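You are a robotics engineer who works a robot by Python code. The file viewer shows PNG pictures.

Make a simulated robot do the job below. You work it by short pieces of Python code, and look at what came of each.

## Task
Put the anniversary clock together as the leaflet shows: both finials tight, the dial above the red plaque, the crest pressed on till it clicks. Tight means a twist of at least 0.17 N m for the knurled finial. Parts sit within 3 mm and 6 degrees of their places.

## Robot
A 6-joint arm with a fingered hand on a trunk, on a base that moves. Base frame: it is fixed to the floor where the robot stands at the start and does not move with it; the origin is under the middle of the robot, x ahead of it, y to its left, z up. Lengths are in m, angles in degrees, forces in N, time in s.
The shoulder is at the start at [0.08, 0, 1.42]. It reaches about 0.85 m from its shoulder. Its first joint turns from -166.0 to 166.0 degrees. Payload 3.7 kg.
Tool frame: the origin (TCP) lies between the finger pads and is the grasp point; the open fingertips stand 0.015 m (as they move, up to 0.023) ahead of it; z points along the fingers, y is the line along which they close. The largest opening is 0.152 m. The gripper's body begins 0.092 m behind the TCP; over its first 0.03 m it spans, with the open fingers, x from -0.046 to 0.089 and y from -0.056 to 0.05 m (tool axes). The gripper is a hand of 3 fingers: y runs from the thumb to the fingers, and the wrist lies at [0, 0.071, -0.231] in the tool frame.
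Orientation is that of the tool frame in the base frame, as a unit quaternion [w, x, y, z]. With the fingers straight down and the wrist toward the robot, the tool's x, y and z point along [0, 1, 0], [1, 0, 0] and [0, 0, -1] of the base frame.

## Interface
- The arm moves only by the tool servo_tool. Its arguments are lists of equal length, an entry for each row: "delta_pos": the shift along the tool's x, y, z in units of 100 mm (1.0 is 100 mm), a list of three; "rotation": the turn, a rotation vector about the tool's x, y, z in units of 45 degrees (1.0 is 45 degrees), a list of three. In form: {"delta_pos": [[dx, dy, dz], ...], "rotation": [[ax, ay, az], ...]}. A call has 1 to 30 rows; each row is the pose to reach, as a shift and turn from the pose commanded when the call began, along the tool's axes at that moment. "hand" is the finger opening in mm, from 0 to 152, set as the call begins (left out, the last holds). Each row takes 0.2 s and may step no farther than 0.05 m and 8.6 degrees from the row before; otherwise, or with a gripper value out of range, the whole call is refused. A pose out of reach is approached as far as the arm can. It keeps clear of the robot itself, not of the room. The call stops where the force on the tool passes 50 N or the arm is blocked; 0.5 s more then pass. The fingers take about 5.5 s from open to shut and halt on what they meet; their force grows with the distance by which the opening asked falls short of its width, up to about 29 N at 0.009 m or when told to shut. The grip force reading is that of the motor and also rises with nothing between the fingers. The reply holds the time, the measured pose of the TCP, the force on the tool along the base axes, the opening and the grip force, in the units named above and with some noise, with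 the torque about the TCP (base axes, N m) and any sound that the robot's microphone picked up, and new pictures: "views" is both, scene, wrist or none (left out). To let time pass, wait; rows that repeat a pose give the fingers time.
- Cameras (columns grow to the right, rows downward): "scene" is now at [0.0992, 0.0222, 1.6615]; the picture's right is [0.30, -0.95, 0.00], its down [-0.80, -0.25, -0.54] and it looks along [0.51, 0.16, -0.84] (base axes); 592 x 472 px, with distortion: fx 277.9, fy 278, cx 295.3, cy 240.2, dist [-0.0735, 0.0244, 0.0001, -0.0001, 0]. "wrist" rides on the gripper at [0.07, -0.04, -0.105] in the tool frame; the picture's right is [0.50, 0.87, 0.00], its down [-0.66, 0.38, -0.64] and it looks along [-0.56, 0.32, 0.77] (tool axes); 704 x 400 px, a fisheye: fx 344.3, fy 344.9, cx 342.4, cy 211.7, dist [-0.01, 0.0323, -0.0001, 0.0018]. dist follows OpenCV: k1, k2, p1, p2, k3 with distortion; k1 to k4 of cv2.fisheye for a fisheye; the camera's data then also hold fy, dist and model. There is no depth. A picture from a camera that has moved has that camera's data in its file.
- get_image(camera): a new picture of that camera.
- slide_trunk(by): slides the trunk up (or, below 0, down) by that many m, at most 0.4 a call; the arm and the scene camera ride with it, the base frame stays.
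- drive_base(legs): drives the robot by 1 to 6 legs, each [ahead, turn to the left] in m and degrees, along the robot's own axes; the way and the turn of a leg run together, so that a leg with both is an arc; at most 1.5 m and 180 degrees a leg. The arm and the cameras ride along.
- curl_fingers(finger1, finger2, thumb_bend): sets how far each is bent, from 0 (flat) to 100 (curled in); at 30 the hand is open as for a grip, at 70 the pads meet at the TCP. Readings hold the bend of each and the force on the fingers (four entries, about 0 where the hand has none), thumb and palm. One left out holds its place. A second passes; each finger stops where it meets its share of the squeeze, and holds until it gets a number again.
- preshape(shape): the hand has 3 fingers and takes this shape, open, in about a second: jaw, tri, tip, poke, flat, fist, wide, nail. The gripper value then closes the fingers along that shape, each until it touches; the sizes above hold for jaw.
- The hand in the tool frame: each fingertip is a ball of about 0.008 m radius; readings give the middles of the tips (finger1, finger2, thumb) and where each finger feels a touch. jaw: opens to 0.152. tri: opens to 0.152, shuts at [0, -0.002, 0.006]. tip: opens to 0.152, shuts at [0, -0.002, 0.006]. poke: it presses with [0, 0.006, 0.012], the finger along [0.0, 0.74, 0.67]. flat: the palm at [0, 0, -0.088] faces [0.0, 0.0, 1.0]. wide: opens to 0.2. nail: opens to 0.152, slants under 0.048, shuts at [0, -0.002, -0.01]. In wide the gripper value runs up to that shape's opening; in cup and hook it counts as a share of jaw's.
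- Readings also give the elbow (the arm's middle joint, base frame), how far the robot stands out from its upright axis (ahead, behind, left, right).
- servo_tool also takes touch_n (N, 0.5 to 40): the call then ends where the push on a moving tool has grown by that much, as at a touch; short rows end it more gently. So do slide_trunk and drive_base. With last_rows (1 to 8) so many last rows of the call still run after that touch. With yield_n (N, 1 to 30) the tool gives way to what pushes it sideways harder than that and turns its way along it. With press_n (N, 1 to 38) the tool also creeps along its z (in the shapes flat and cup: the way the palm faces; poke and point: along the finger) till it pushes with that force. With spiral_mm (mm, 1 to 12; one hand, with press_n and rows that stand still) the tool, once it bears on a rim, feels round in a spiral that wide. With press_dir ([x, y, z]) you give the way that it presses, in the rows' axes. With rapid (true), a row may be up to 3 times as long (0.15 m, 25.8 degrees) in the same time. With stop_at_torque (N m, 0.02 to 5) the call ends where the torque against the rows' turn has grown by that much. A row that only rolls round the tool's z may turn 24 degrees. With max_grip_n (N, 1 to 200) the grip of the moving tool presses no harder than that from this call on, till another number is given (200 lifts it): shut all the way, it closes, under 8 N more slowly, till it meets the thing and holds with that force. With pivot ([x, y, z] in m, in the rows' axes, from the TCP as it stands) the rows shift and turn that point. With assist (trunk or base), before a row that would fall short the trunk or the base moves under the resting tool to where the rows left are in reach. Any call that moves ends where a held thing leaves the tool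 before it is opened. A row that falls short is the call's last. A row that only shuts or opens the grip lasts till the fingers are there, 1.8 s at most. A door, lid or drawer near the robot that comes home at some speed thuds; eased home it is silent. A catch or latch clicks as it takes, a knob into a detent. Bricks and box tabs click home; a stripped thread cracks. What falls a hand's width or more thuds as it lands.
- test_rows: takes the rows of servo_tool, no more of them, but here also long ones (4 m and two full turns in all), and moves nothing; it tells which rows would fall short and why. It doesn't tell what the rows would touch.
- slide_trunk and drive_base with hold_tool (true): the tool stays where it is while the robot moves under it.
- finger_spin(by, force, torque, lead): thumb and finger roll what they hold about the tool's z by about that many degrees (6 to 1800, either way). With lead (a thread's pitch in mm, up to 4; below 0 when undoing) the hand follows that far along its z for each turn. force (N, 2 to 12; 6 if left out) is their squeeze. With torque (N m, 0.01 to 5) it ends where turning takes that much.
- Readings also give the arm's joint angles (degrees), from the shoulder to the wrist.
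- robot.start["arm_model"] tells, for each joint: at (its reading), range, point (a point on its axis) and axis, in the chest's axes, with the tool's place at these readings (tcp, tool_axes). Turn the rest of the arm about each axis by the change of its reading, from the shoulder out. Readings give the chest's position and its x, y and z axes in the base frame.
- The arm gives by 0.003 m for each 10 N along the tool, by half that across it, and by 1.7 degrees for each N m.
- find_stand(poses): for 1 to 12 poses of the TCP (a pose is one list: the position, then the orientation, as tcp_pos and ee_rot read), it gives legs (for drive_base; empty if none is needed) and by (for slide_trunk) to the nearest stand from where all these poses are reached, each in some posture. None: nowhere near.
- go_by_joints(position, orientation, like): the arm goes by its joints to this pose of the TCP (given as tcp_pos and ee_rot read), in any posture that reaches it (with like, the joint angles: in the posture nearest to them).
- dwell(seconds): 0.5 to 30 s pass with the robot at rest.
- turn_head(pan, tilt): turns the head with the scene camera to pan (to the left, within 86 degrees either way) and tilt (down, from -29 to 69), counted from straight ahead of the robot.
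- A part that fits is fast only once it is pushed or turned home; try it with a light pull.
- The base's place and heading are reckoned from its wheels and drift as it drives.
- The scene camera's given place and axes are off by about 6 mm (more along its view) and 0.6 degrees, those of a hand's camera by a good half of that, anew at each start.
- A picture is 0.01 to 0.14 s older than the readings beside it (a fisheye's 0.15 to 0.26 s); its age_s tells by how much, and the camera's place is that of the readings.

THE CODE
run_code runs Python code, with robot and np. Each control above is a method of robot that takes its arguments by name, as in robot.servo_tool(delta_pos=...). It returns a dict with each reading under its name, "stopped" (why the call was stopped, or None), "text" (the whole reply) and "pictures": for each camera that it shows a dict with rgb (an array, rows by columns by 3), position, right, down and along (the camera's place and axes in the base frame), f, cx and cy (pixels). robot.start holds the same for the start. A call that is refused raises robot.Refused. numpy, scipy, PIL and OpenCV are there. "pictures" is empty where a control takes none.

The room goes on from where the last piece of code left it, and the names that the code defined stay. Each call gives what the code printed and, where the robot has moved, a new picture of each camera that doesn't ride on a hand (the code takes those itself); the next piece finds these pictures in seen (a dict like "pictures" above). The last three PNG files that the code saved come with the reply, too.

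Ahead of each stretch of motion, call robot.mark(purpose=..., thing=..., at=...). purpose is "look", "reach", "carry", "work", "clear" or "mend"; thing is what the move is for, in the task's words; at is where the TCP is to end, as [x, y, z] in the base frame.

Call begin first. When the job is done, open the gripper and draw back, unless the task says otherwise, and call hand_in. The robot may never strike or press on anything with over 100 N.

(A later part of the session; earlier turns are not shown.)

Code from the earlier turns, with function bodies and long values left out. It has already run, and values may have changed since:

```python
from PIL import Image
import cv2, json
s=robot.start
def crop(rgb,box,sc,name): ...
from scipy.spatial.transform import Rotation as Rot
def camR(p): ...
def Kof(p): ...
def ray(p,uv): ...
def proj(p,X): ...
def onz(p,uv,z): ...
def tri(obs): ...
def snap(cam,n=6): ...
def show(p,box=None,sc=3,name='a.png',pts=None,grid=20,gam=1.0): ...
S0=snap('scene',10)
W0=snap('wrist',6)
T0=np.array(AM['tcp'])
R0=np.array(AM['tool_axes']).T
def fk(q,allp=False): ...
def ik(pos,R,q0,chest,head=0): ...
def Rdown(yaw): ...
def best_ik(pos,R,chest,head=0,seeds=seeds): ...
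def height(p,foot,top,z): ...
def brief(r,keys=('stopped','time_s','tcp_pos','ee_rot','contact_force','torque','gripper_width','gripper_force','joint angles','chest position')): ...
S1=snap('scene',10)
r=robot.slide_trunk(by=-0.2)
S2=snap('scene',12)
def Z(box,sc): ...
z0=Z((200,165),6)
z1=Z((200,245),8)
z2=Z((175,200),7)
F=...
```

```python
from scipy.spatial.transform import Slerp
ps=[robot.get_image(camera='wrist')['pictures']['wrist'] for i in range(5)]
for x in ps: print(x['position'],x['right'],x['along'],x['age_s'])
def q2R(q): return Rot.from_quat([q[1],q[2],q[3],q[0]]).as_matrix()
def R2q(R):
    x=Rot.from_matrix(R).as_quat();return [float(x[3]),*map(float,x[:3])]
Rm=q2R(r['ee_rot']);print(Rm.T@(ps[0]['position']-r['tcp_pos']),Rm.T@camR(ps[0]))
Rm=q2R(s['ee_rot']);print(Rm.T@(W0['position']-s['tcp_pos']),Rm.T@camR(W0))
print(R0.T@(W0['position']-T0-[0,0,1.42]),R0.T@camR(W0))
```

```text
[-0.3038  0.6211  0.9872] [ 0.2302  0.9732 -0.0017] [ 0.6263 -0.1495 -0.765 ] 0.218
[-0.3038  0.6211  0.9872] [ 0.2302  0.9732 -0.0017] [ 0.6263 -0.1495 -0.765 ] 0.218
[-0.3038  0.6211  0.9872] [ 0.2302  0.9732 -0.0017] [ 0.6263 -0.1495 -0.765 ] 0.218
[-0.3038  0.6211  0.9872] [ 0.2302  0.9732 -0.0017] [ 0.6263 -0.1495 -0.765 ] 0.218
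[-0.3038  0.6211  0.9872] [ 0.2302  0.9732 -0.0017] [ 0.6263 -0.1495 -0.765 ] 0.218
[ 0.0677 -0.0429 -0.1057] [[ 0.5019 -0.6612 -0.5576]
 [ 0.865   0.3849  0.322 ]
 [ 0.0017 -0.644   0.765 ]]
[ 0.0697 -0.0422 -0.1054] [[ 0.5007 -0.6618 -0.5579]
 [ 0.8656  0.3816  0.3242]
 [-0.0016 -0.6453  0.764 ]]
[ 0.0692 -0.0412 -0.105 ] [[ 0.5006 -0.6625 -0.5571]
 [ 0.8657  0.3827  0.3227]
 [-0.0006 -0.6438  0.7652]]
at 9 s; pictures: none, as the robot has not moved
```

```python
print(np.abs(ps[0]['rgb'].astype(float)-ps[1]['rgb']).mean())
ST={'p':np.array([-0.2248,0.6047,0.8815]),'R':Rdown(46.6),'r':r}
LOG=[]
def upd(r,p=None,R=None):
    ST['r']=r
    if p is None: ST['p']=np.array(r['tcp_pos']);ST['R']=q2R(r['ee_rot'])
    else: ST['p']=np.array(p,float);ST['R']=R
    LOG.append((ST['p'].copy(),ST['R'].copy(),{k:v for k,v in r.items() if k!='pictures'}))
    return r
def yawof(R): return np.degrees(np.arctan2(R[1,1],R[0,1]))
def rows(poses):
    p0,R0_=ST['p'],ST['R']
    return dict(delta_pos=[(R0_.T@(np.array(p)-p0)*10).tolist() for p,R in poses],
                rotation=[(Rot.from_matrix(R0_.T@R).as_rotvec(degrees=True)/45).tolist() for p,R in poses])
def plan(wps,step=.04,astep=7.5,blend=.03,ease=True):
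    P=[ST['p']]+[np.array(w[0],float) for w in wps];Rs=[ST['R']]+[w[1] for w in wps]
    L=[max(np.linalg.norm(P[i+1]-P[i])/step,np.degrees(Rot.from_matrix(Rs[i].T@Rs[i+1]).magnitude())/astep,1e-3) for i in range(len(wps))]
    T=np.r_[0,np.cumsum(L)];P=np.array(P);sl=Slerp(T,Rot.from_matrix(Rs))
    n=int(np.ceil(T[-1]-1e-6))
    w=np.ones(max(n,1))
    if ease and n>=2: w=np.r_[.5,np.ones(n-1),.5]
    ts=np.cumsum(w)/w.sum()*T[-1];out=[]
    for t in ts:
        t=min(t,T[-1]);b=min(blend/step,t,T[-1]-t);tt=np.linspace(t-b,t+b,9)
        out.append((np.array([np.interp(tt,T,P[:,k]).mean() for k in range(3)]),sl(t).as_matrix()))
    return out
STD=None
def rep(r):
    R=q2R(r['ee_rot'])
    known={'time_s','tcp_pos','ee_rot','contact_force','torque','gripper_width','gripper_force','shape','bend','finger forces','fingertips','joint angles','elbow','trunk travel left (down, up)','robot x, y, heading','stands out','chest position','chest axes','head pan, tilt'}
    print(f"t={r['time_s']} stop={r['stopped']} p={r['tcp_pos']} cmd={ST['p']} yaw={yawof(R):.1f} z={R[:,2]} F={r['contact_force']} T={r['torque']} w={r['gripper_width']} g={r['gripper_force']} ff={r['finger forces']} q={r['joint angles']} chest={r['chest position'][2]}")
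    for l in r['text'].split('\n'):
        if l.split(':')[0] not in known: print('   >',l)
def run(poses,hold=0,quiet=False,**kw):
    poses=list(poses)+[poses[-1]]*hold
    r=robot.servo_tool(**rows(poses),**kw)
    free=r['stopped'] is None and not any(k in kw for k in('press_n','yield_n')) and np.linalg.norm(np.array(r['tcp_pos'])-poses[-1][0])<.005
    upd(r,*(poses[-1] if free else (None,None)))
    if not quiet: rep(r)
    return r
def move(wps,step=.04,astep=7.5,blend=.03,**kw): return run(plan(wps,step,astep,blend),**kw)
def test(poses): print(robot.test_rows(**rows(poses))['text'])
def trunk(by,**kw):
    r=robot.slide_trunk(by=by,**kw)
    if r['stopped'] is None: upd(r,ST['p']+([0,0,0] if kw.get('hold_tool') else [0,0,by]),ST['R'])
    else: upd(r)
    rep(r);return r
robot.mark(purpose='reach',thing='pendulum on the tray',at=[0.705,0.407,0.98])
trunk(0.17)
SH=np.array([0.2025,0.219])+0.08*np.array([.687,.726])
def polar(a,rr,z): return np.r_[SH+rr*np.array([np.cos(np.radians(a)),np.sin(np.radians(a))]),z]
wps=[(polar(a,np.interp(a,[16,146],[.466,.58]),np.interp(a,[16,40,146],[1.0,1.03,1.05])),Rdown(np.interp(a,[16,146],[-127,46.6]))) for a in np.linspace(136,26,12)]
pl=plan(wps,step=.047,astep=8);print(len(pl),pl[-1][0]);test(pl)
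```

```text
7.915648674242425
t=12.1 stop=None p=[-0.2258, 0.6055, 1.0506] cmd=[-0.2248  0.6047  1.0515] yaw=46.6 z=[ 0.  0. -1.] F=[-0.1, 1.2, -0.6] T=[0.0, 0.02, -0.01] w=0.1518 g=0.1 ff=[0.0, 0.1, 0.1, 0.0, 0.0, 0.0] q=[-92.3, 60.2, 0.0, 44.1, 40.6, -99.5, 101.0] chest=1.3899
25 [0.6842 0.4852 1.0125]
every row is in reach
fingertips at the last pose, as now bent (base frame): [[0.734, 0.417, 1.007], [0.6, 0.475, 1.007], [0.718, 0.561, 1.007]]
at 12 s; pictures: scene
```

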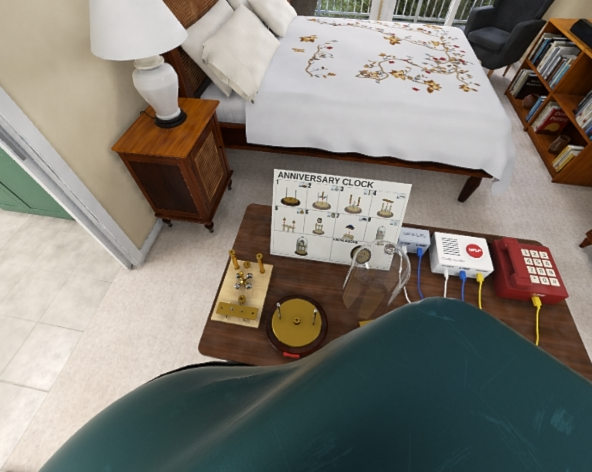

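```python
S3=snap('scene',10)
robot.mark(purpose='reach',thing='pendulum on the tray',at=pl[-1][0].tolist())
r=run(pl,hand=45)
print(r['fingertips'],r['bend'])
CT=np.array([0.07,-0.0404,-0.105]);CR=np.array([[.5,.866,0],[-.6626,.3826,-.6438],[-.5575,.322,.7651]]).T
CR=Rot.from_matrix(CR).as_matrix()
WS={}
def wsnap(name,n=8):
    q=snap('wrist',n);q['cmd_p']=ST['p'].copy();q['cmd_R']=ST['R'].copy();q['rd']={k:v for k,v in ST['r'].items() if k!='pictures'}
    Rt=Rot.from_matrix(camR(q)@CR.T).as_matrix();q['tR']=Rt;q['tp']=q['position']-Rt@CT
    print(name,'tcp by cam',q['tp'],'yaw %.2f'%yawof(Rt),Rt[:,2])
    WS[name]=q;return q
W1=wsnap('W1')
show(W1,None,2,'w.png',grid=50)
```

```text
t=17.6 stop=None p=[0.6841, 0.4848, 1.0127] cmd=[0.6842 0.4852 1.0125] yaw=-113.9 z=[ 0.0032  0.0055 -1.    ] F=[-0.4, 0.3, -0.1] T=[0.01, -0.01, 0.01] w=0.045 g=0.0 ff=[0.0, 0.0, 0.0, 0.0, 0.0, 0.0] q=[27.0, 28.9, 0.0, 99.4, 28.3, -97.1, 144.9] chest=1.3899
   > joints allow a turn about the tool's z of: [30.0, -40.0]
[[0.0276, 0.0154, 0.0066], [-0.0272, 0.015, 0.0068], [0.0004, -0.0304, 0.0064]] [58.0, 58.0, 58.0]
W1 tcp by cam [0.6844 0.4827 1.0121] yaw -113.86 [ 0.0036  0.0054 -1.    ]
at 18 s; pictures: scene, w.png
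```

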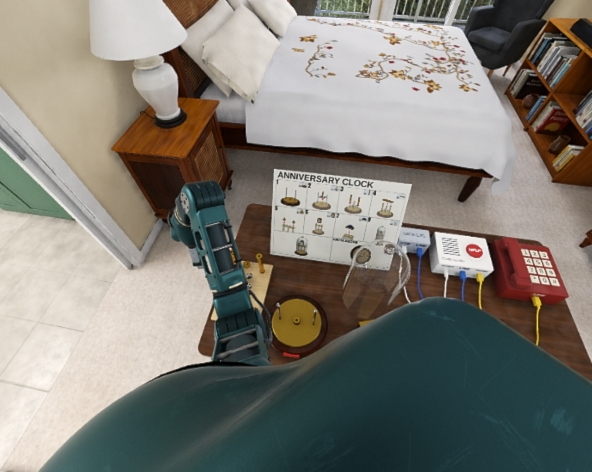

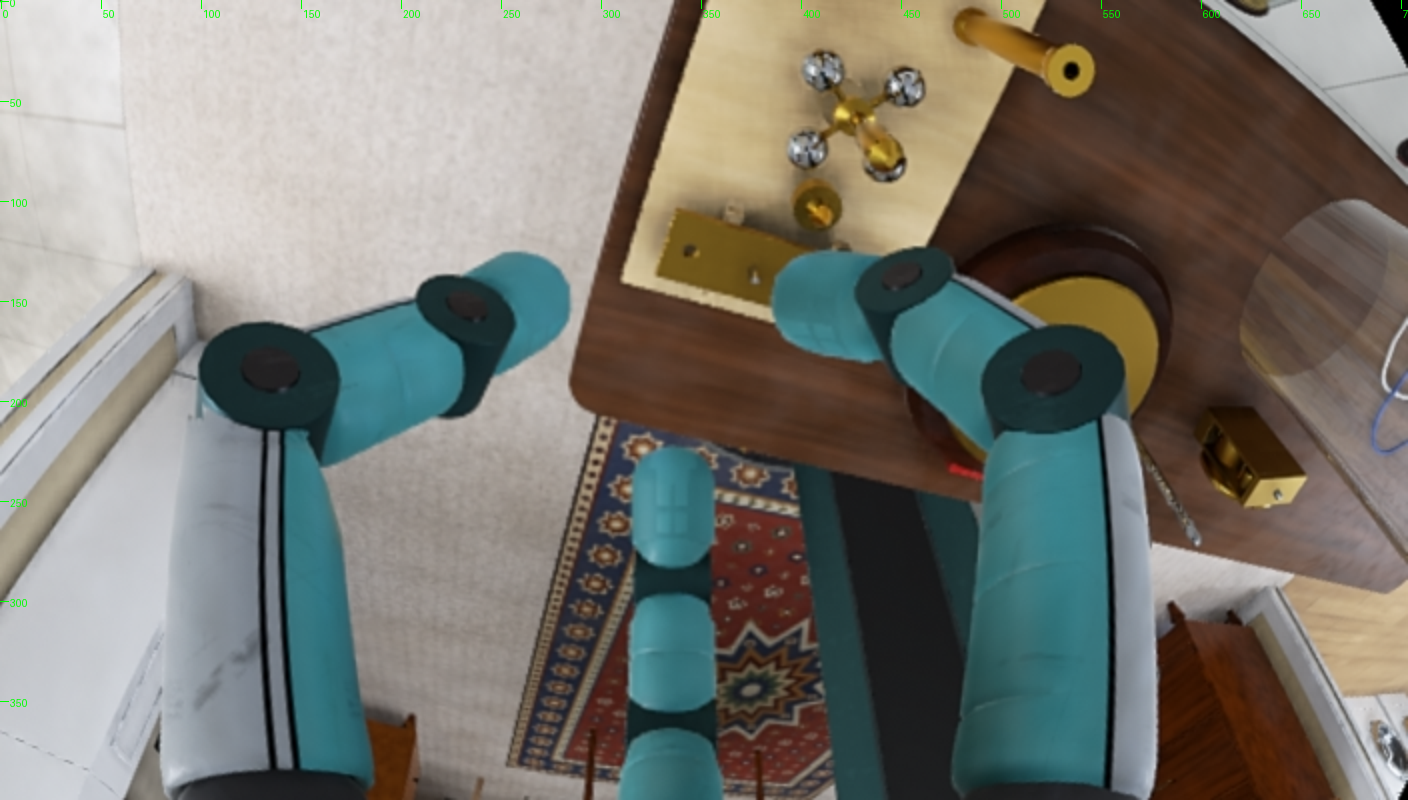

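```python
S3b=snap('scene',40)
def undist_n(p,uv):
    d=ray(p,uv)@camR(p);return d[:,:2]/d[:,2:]
LW,LH=1600,1120
def leafmap(p,corners):
    H=cv2.getPerspectiveTransform(np.float32([[0,0],[LW,0],[LW,LH],[0,LH]]),np.float32(undist_n(p,np.array(corners))))
    return H
def rect(p,H):
    g=np.stack(np.meshgrid(np.arange(LW),np.arange(LH)),-1).reshape(-1,1,2).astype(np.float64)
    n=cv2.perspectiveTransform(g,H).reshape(-1,2);r2=(n**2).sum(1);k=p['dist'];f=1+k[0]*r2+k[1]*r2**2
    uv=(n*f[:,None]*[p['f'],p['fy']]+[p['cx'],p['cy']]).reshape(LH,LW,2).astype(np.float32)
    return cv2.remap(p['rgb'],uv[...,0],uv[...,1],cv2.INTER_LANCZOS4),uv
za=Z((260,100),6);zb=Z((270,110),8);zc=Z((0,0),2)
H2=leafmap(S2,[za(61,114),za(1045,211),za(872,850),za(36,749)])
I2,_=rect(S2,H2)
H3=leafmap(S3b,[(273.5,168.5),(411,183),(390,269),(270,253.5)])
I3,_=rect(S3b,H3)
Image.fromarray(I2).save('a.png');Image.fromarray(I3).save('b.png')
```

```text
at 18 s; pictures: a.png, b.png
```

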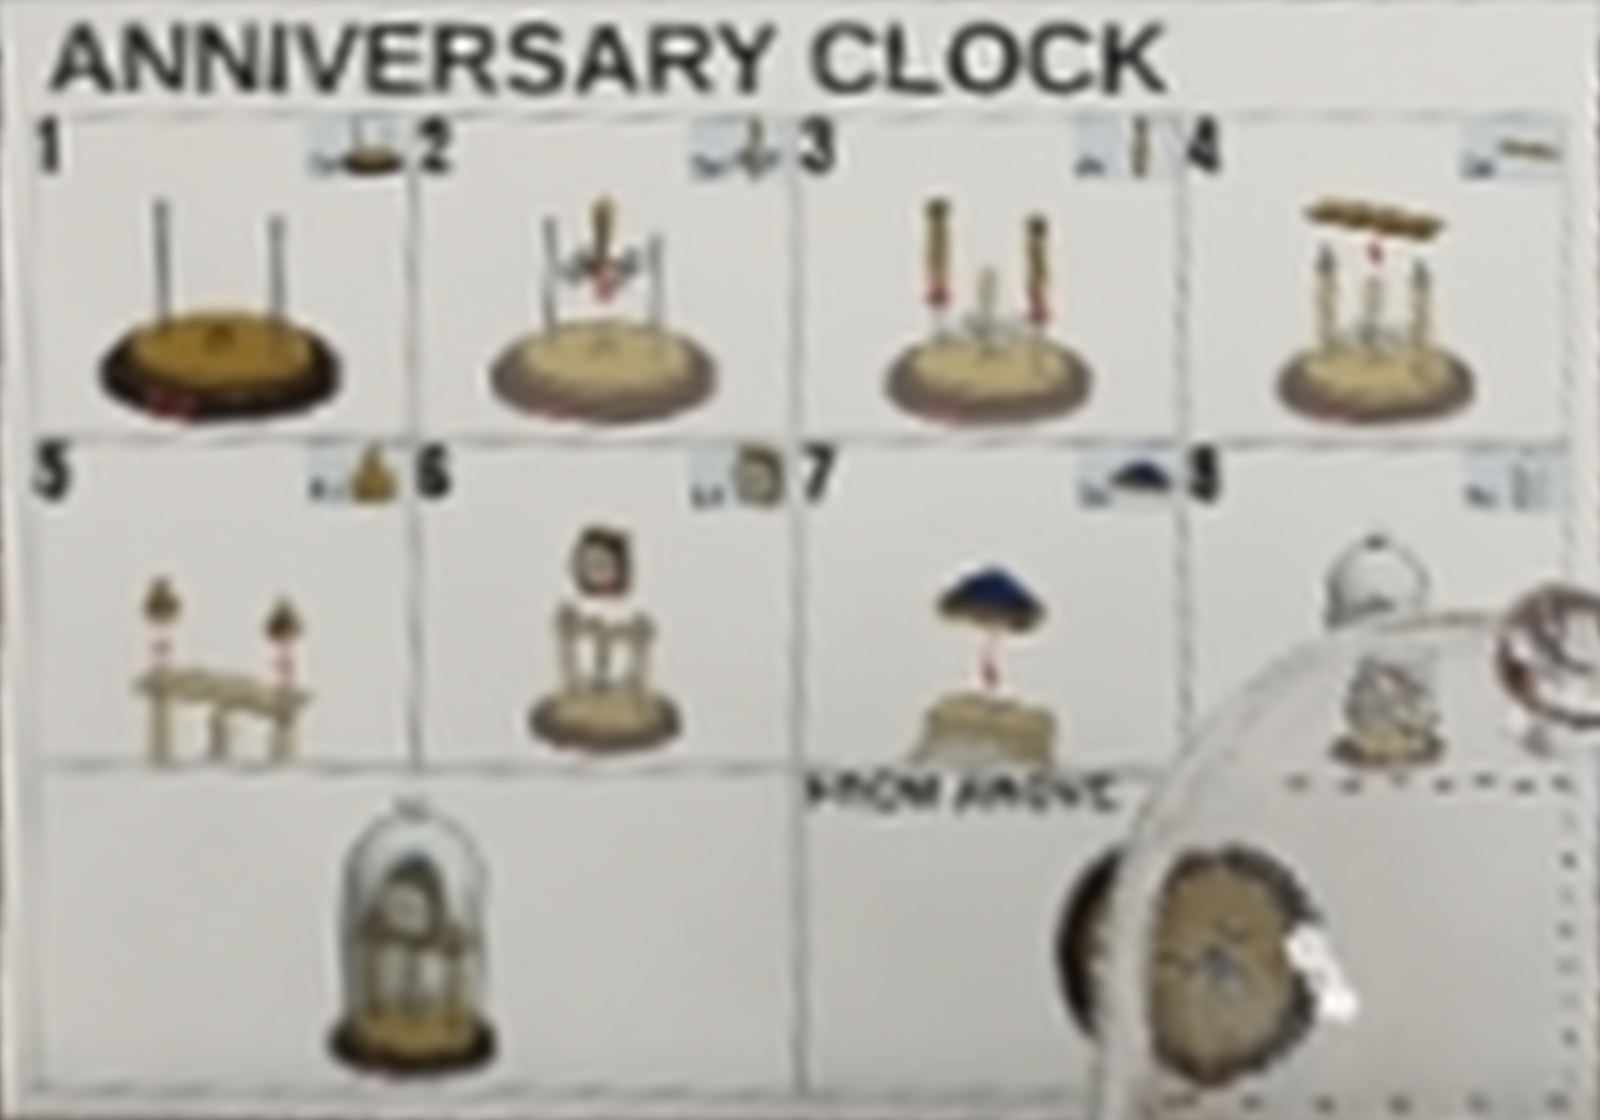

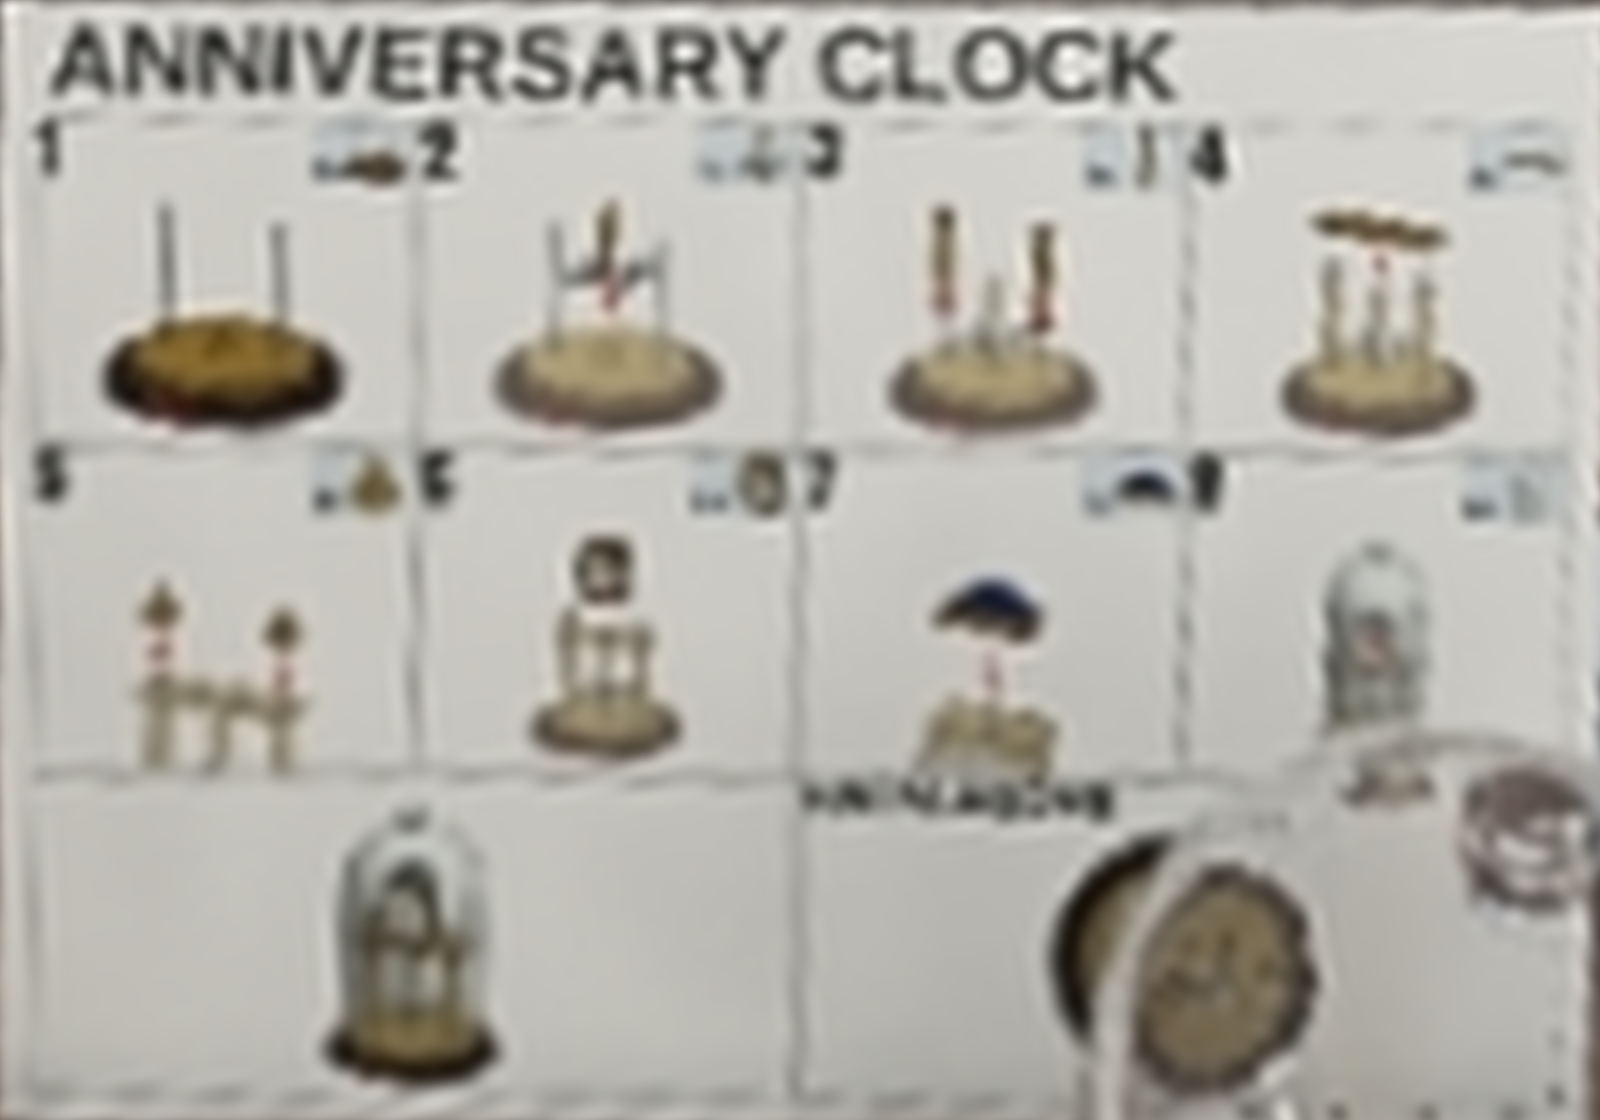

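```python
H1=leafmap(S1,[zc(549,352),zc(817,383),zc(775,549),zc(542,517)]);I1,_=rect(S1,H1)
H0=leafmap(S0,[zb(176,42),zb(1083,317),zb(820,935),zb(50,652)]);I0,_=rect(S0,H0)
def patch(I,ref,box):
    x0,y0,x1,y1=box
    g=lambda a:cv2.cvtColor(a,cv2.COLOR_RGB2GRAY).astype(np.float32)
    Wm=np.float32([[1,0,x0],[0,1,y0]])
    _,Wm=cv2.findTransformECC(g(ref)[y0:y1,x0:x1],g(I),Wm,cv2.MOTION_TRANSLATION,(3,200,1e-6),None,15)
    return cv2.warpAffine(I,Wm,(x1-x0,y1-y0),flags=cv2.INTER_LINEAR|cv2.WARP_INVERSE_MAP)
box=(470,110,1120,440)
Ps=[patch(I,I2,box) for I in(I0,I1,I2,I3)]
M=np.average(np.array(Ps,float),0,weights=[.5,1,2,1.2])
M2=np.clip(M+1.5*(M-cv2.GaussianBlur(M,(0,0),9)),0,255).astype(np.uint8)
Image.fromarray(M2).resize((1625,825),Image.BICUBIC).save('a.png')
Image.fromarray(np.hstack([x[60:240,50:220] for x in Ps])).resize((1700,450),Image.BICUBIC).save('b.png')
Image.fromarray(I0[780:,1000:1400]).resize((800,680),Image.BICUBIC).save('c.png')
```

```text
at 18 s; pictures: a.png, b.png, c.png
```

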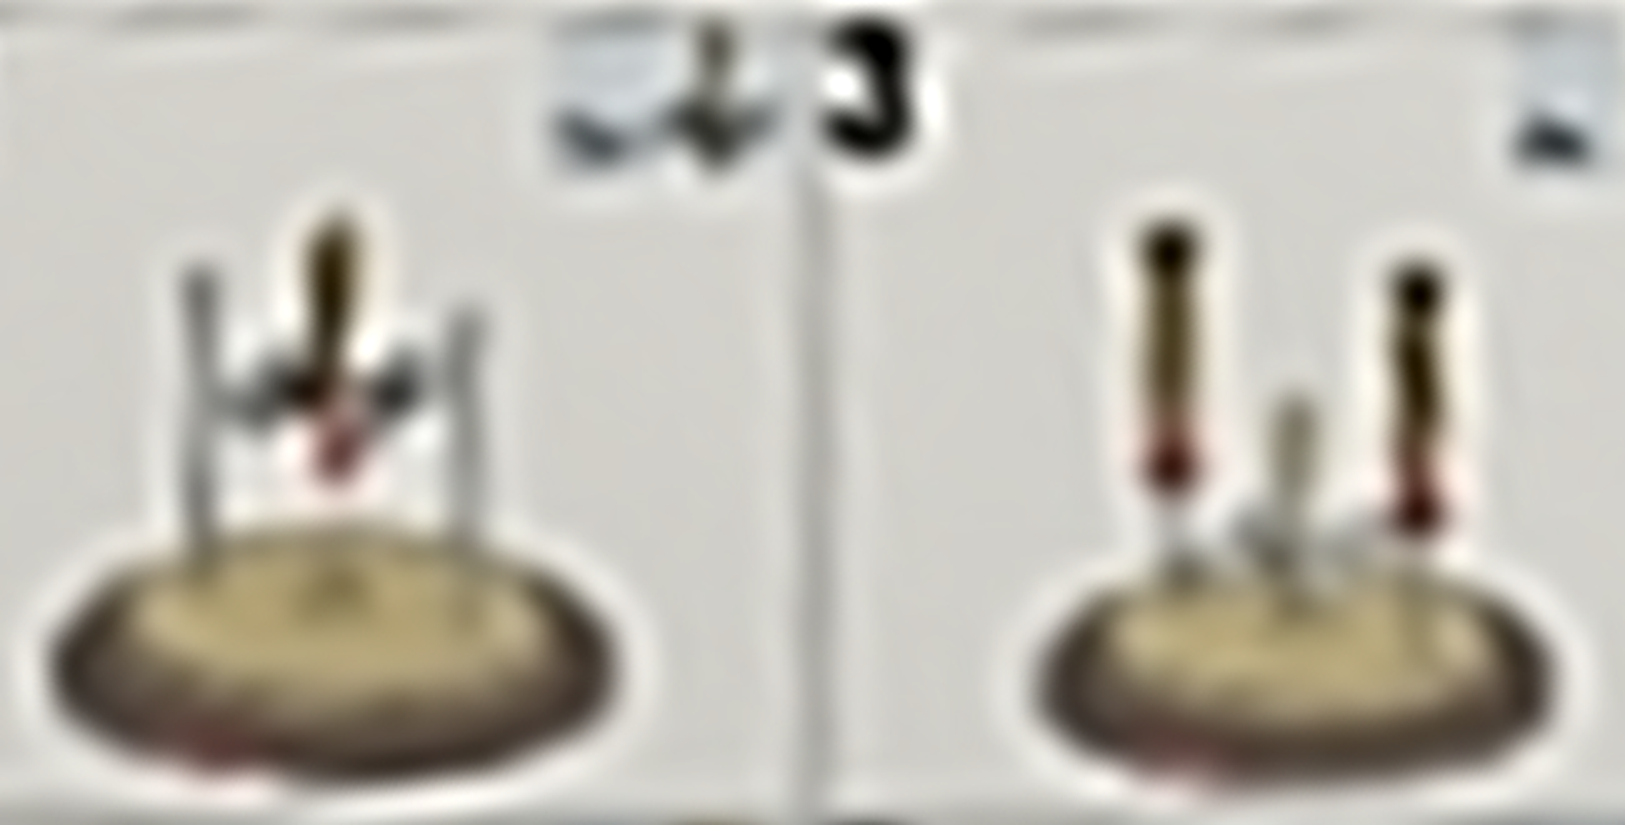

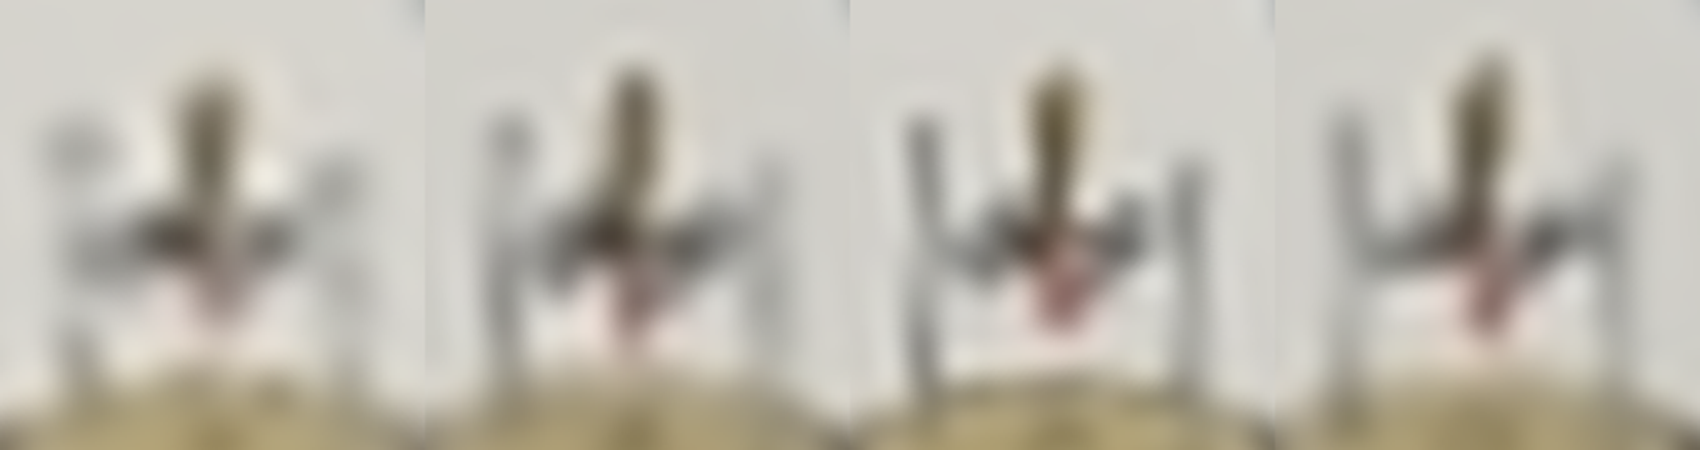

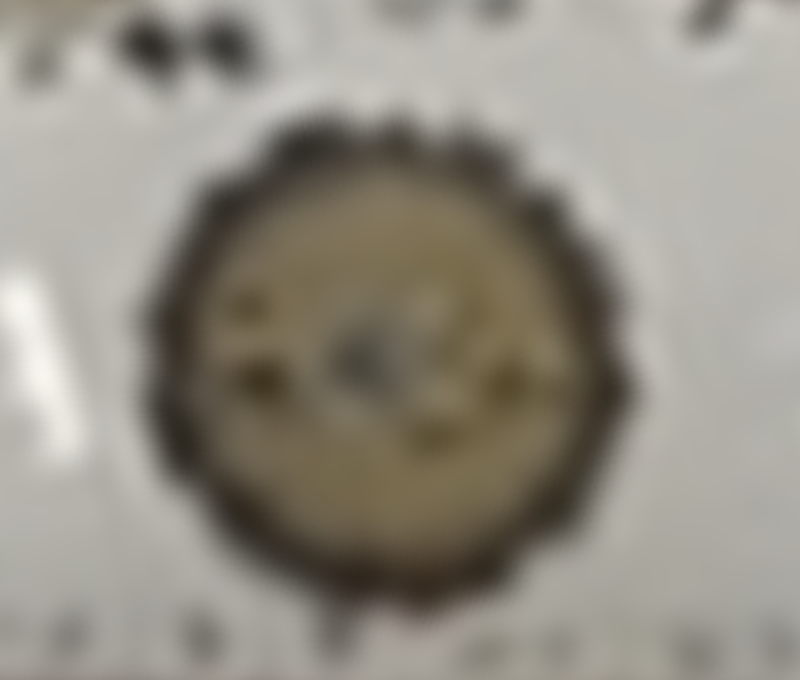

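```python
robot.mark(purpose='reach',thing='pendulum',at=[0.705,0.407,0.945])
r=move([([0.705,0.407,0.945],Rdown(-130))],step=.03,hand=36)
print(r['fingertips'])
W2=wsnap('W2')
show(W2,None,2,'w.png',grid=50)
show(W1,(300,0,560,170),5,'a.png')
show(W2,(200,0,480,190),5,'b.png')
```

```text
t=19.1 stop=None p=[0.7062, 0.407, 0.9443] cmd=[0.705 0.407 0.945] yaw=-130.1 z=[ 0.0002  0.0063 -1.    ] F=[-0.5, -0.3, -0.6] T=[-0.01, 0.0, 0.01] w=0.035 g=0.0 ff=[0.0, 0.0, 0.0, 0.0, 0.0, 0.1] q=[36.1, 22.1, 0.0, 95.0, 24.3, -84.5, 145.5] chest=1.3899
   > joints allow a turn about the tool's z of: [20.0, -60.0]
[[0.0214, 0.0128, 0.0066], [-0.0228, 0.0131, 0.0056], [0.0004, -0.0254, 0.006]]
W2 tcp by cam [0.7064 0.4043 0.9436] yaw -130.11 [ 0.0019  0.0023 -1.    ]
at 19 s; pictures: scene, w.png, a.png, b.png
```

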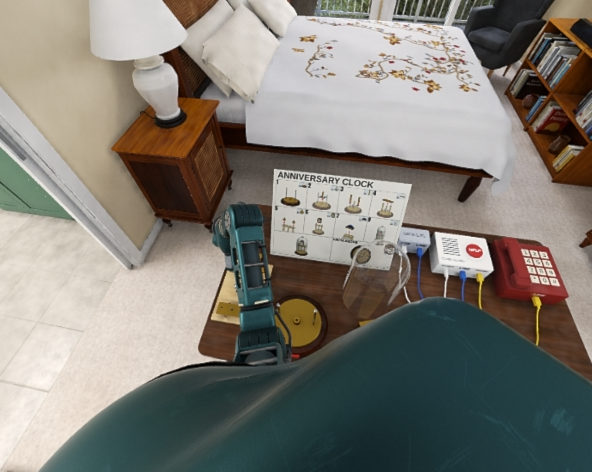

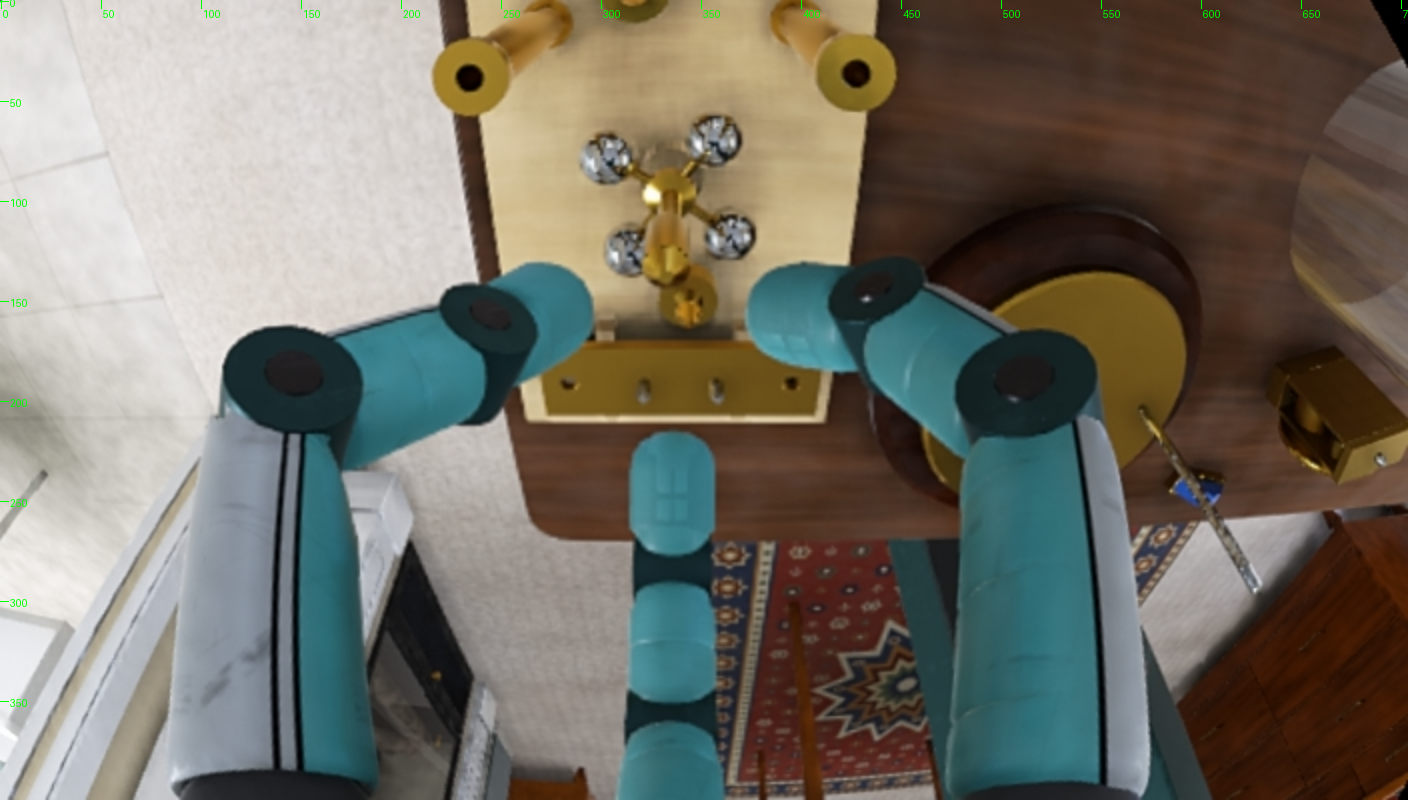

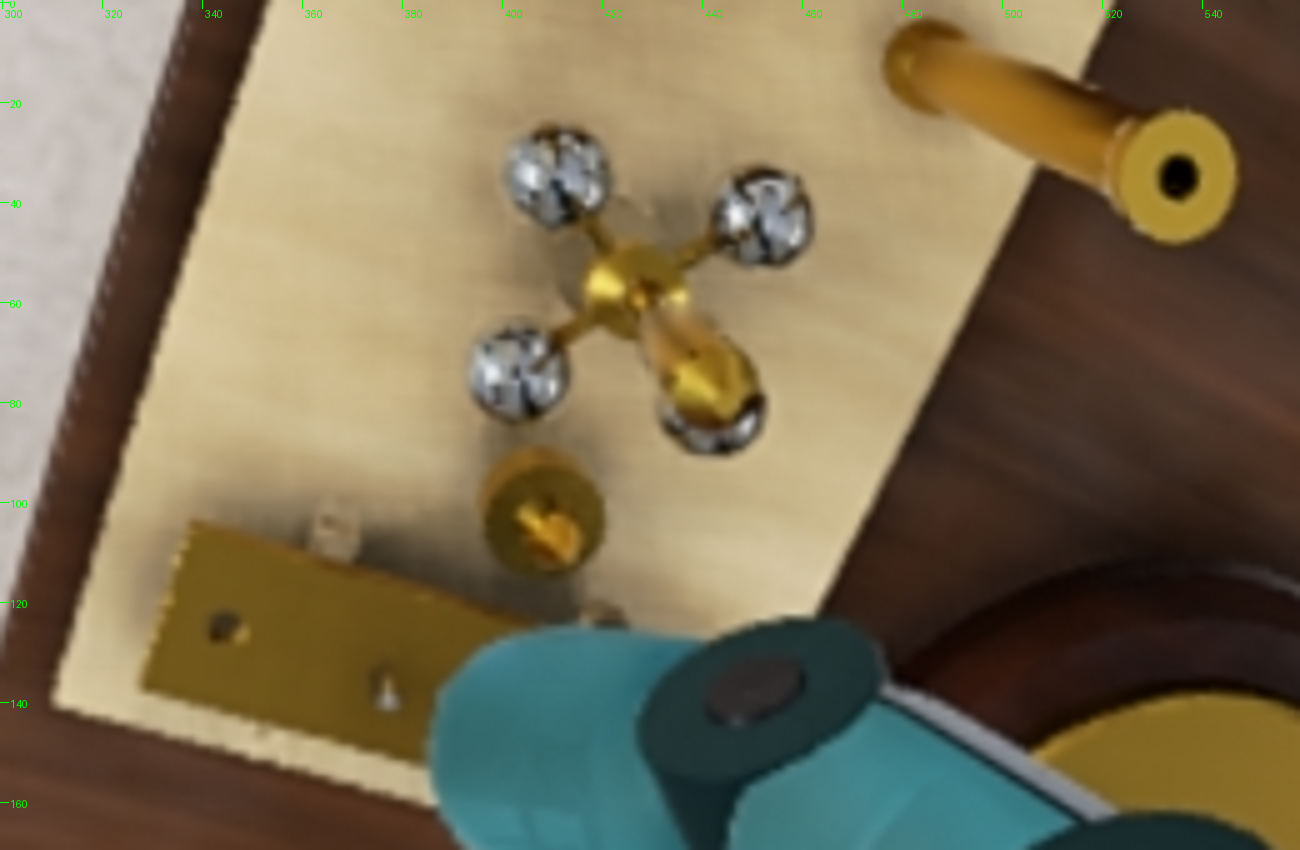

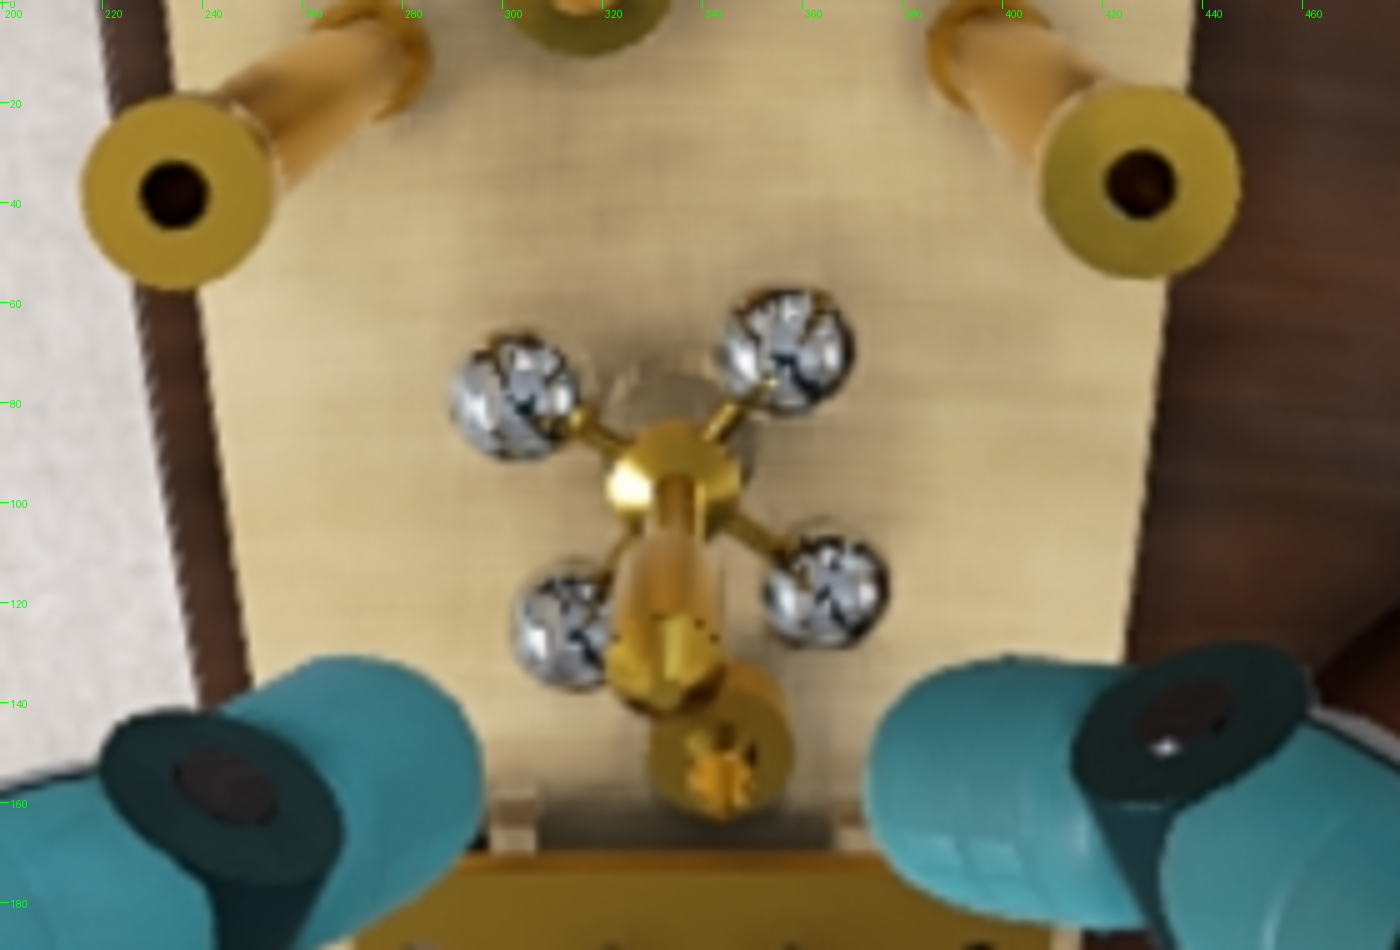

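```python
HE={'t':CT.copy(),'R':CR.copy()}
def camat(p,R,base=None):
    q=dict(base if base is not None else W2);Rc=R@HE['R']
    q['position']=np.array(p)+R@HE['t'];q['right'],q['down'],q['along']=Rc.T;return q
tc=camat(np.zeros(3),np.eye(3))
print('tips',proj(tc,np.array(ST['r']['fingertips'])))
a=Z((300,0),5);b=Z((200,0),5)
OBS={'ballA':{'W1':a(558,175),'W2':b(516,396)},'ballB':{'W1':a(764,217),'W2':b(789,349)},'ballC':{'W1':a(519,372),'W2':b(576,626)},'ballD':{'W1':a(712,408),'W2':b(826,590)},
'hub':{'W1':a(636,288),'W2':b(672,484)},'pilR':{'W1':a(1178,177),'W2':b(1141,184)},'pilRfoot':{'W1':a(928,66),'W2':b(990,52)},'pendtop':{'W1':a(712,378),'W2':b(666,660)},'finN':{'W1':a(544,519),'W2':b(722,755)},'holeL':{'W1':a(229,628),'W2':zc(570,384)},
'rodR':{'W1':zc(1197,541),'W2':zc(1257,588)},'movpin':{'W1':zc(1278,495),'W2':zc(1382,460)},'tray1':{'W1':a(50,707),'W2':zc(527,421)}}
for k,o in OBS.items(): print(k,*tri([(WS[n],uv) for n,uv in o.items()]))
show(W2,(200,110,480,300),5,'b.png',pts=proj(tc,np.array(ST['r']['fingertips'])))
```

```text
tips [[399.2493 161.217 ]
 [342.2277 235.8052]
 [284.9831 160.0058]]
ballA [0.719  0.4295 0.823 ] [array([-0.1, -0.4]), array([0.2, 0.4])]
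ballB [0.7185 0.3922 0.8223] [array([-0.1, -0.5]), array([0.3, 0.5])]
ballC [0.6819 0.4293 0.8205] [array([-0.1, -0.4]), array([0.3, 0.4])]
ballD [0.6809 0.3926 0.8198] [array([-0.1, -0.4]), array([0.3, 0.4])]
hub [0.7008 0.4114 0.8198] [array([-0.2, -0.5]), array([0.3, 0.5])]
pilR [0.7503 0.357  0.8916] [array([-0.2, -1.3]), array([0.9, 1.6])]
pilRfoot [0.7508 0.3566 0.7918] [array([-0.1, -0.7]), array([0.4, 0.8])]
pendtop [0.7003 0.4112 0.8734] [array([0. , 0.1]), array([-0.1, -0.1])]
finN [0.6464 0.4144 0.8012] [array([0.1, 0.4]), array([-0.3, -0.4])]
holeL [0.6161 0.4735 0.8039] [array([0. , 0.1]), array([-0.1, -0.2])]
rodR [0.5509 0.1851 0.9232] [array([0.5, 0.4]), array([-0.6, -0.4])]
movpin [0.5216 0.0125 0.8492] [array([0.7, 0.4]), array([-1. , -0.4])]
tray1 [0.5831 0.5092 0.7832] [array([0. , 0.1]), array([-0.1, -0.2])]
at 19 s; pictures: b.png
```

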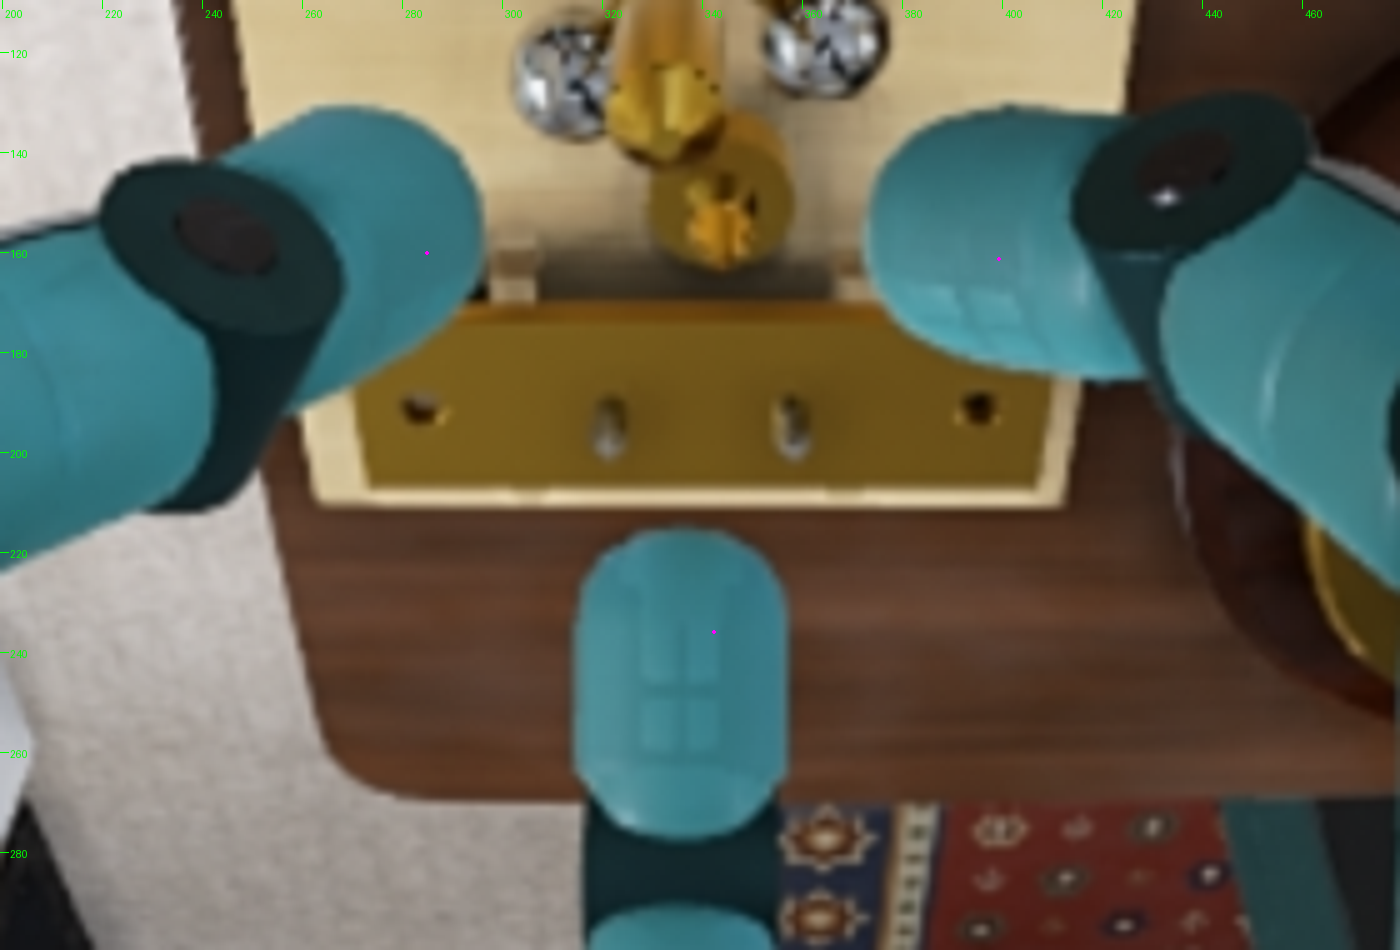

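```python
ax=np.array([0.7003,0.4111])
zs=np.arange(.78,.891,.01)
pts=np.array([[*ax,z] for z in zs])
show(W2,(290,50,385,170),9,'b.png',pts=proj(W2,pts),gam=.8)
show(W1,(385,15,475,125),9,'a.png',pts=proj(W1,pts),gam=.8)
show(S2,(205,205,270,285),12,'c.png',gam=.8)
print(np.c_[zs,proj(W2,pts)])
```

```text
[[  0.78   335.9234  80.0922]
 [  0.79   335.6759  84.0132]
 [  0.8    335.4121  88.2152]
 [  0.81   335.1304  92.7281]
 [  0.82   334.8289  97.5862]
 [  0.83   334.5058 102.8287]
 [  0.84   334.1586 108.5006]
 [  0.85   333.7849 114.6536]
 [  0.86   333.3818 121.3473]
 [  0.87   332.9462 128.6506]
 [  0.88   332.4744 136.6436]
 [  0.89   331.9624 145.419 ]]
at 19 s; pictures: b.png, a.png, c.png
```

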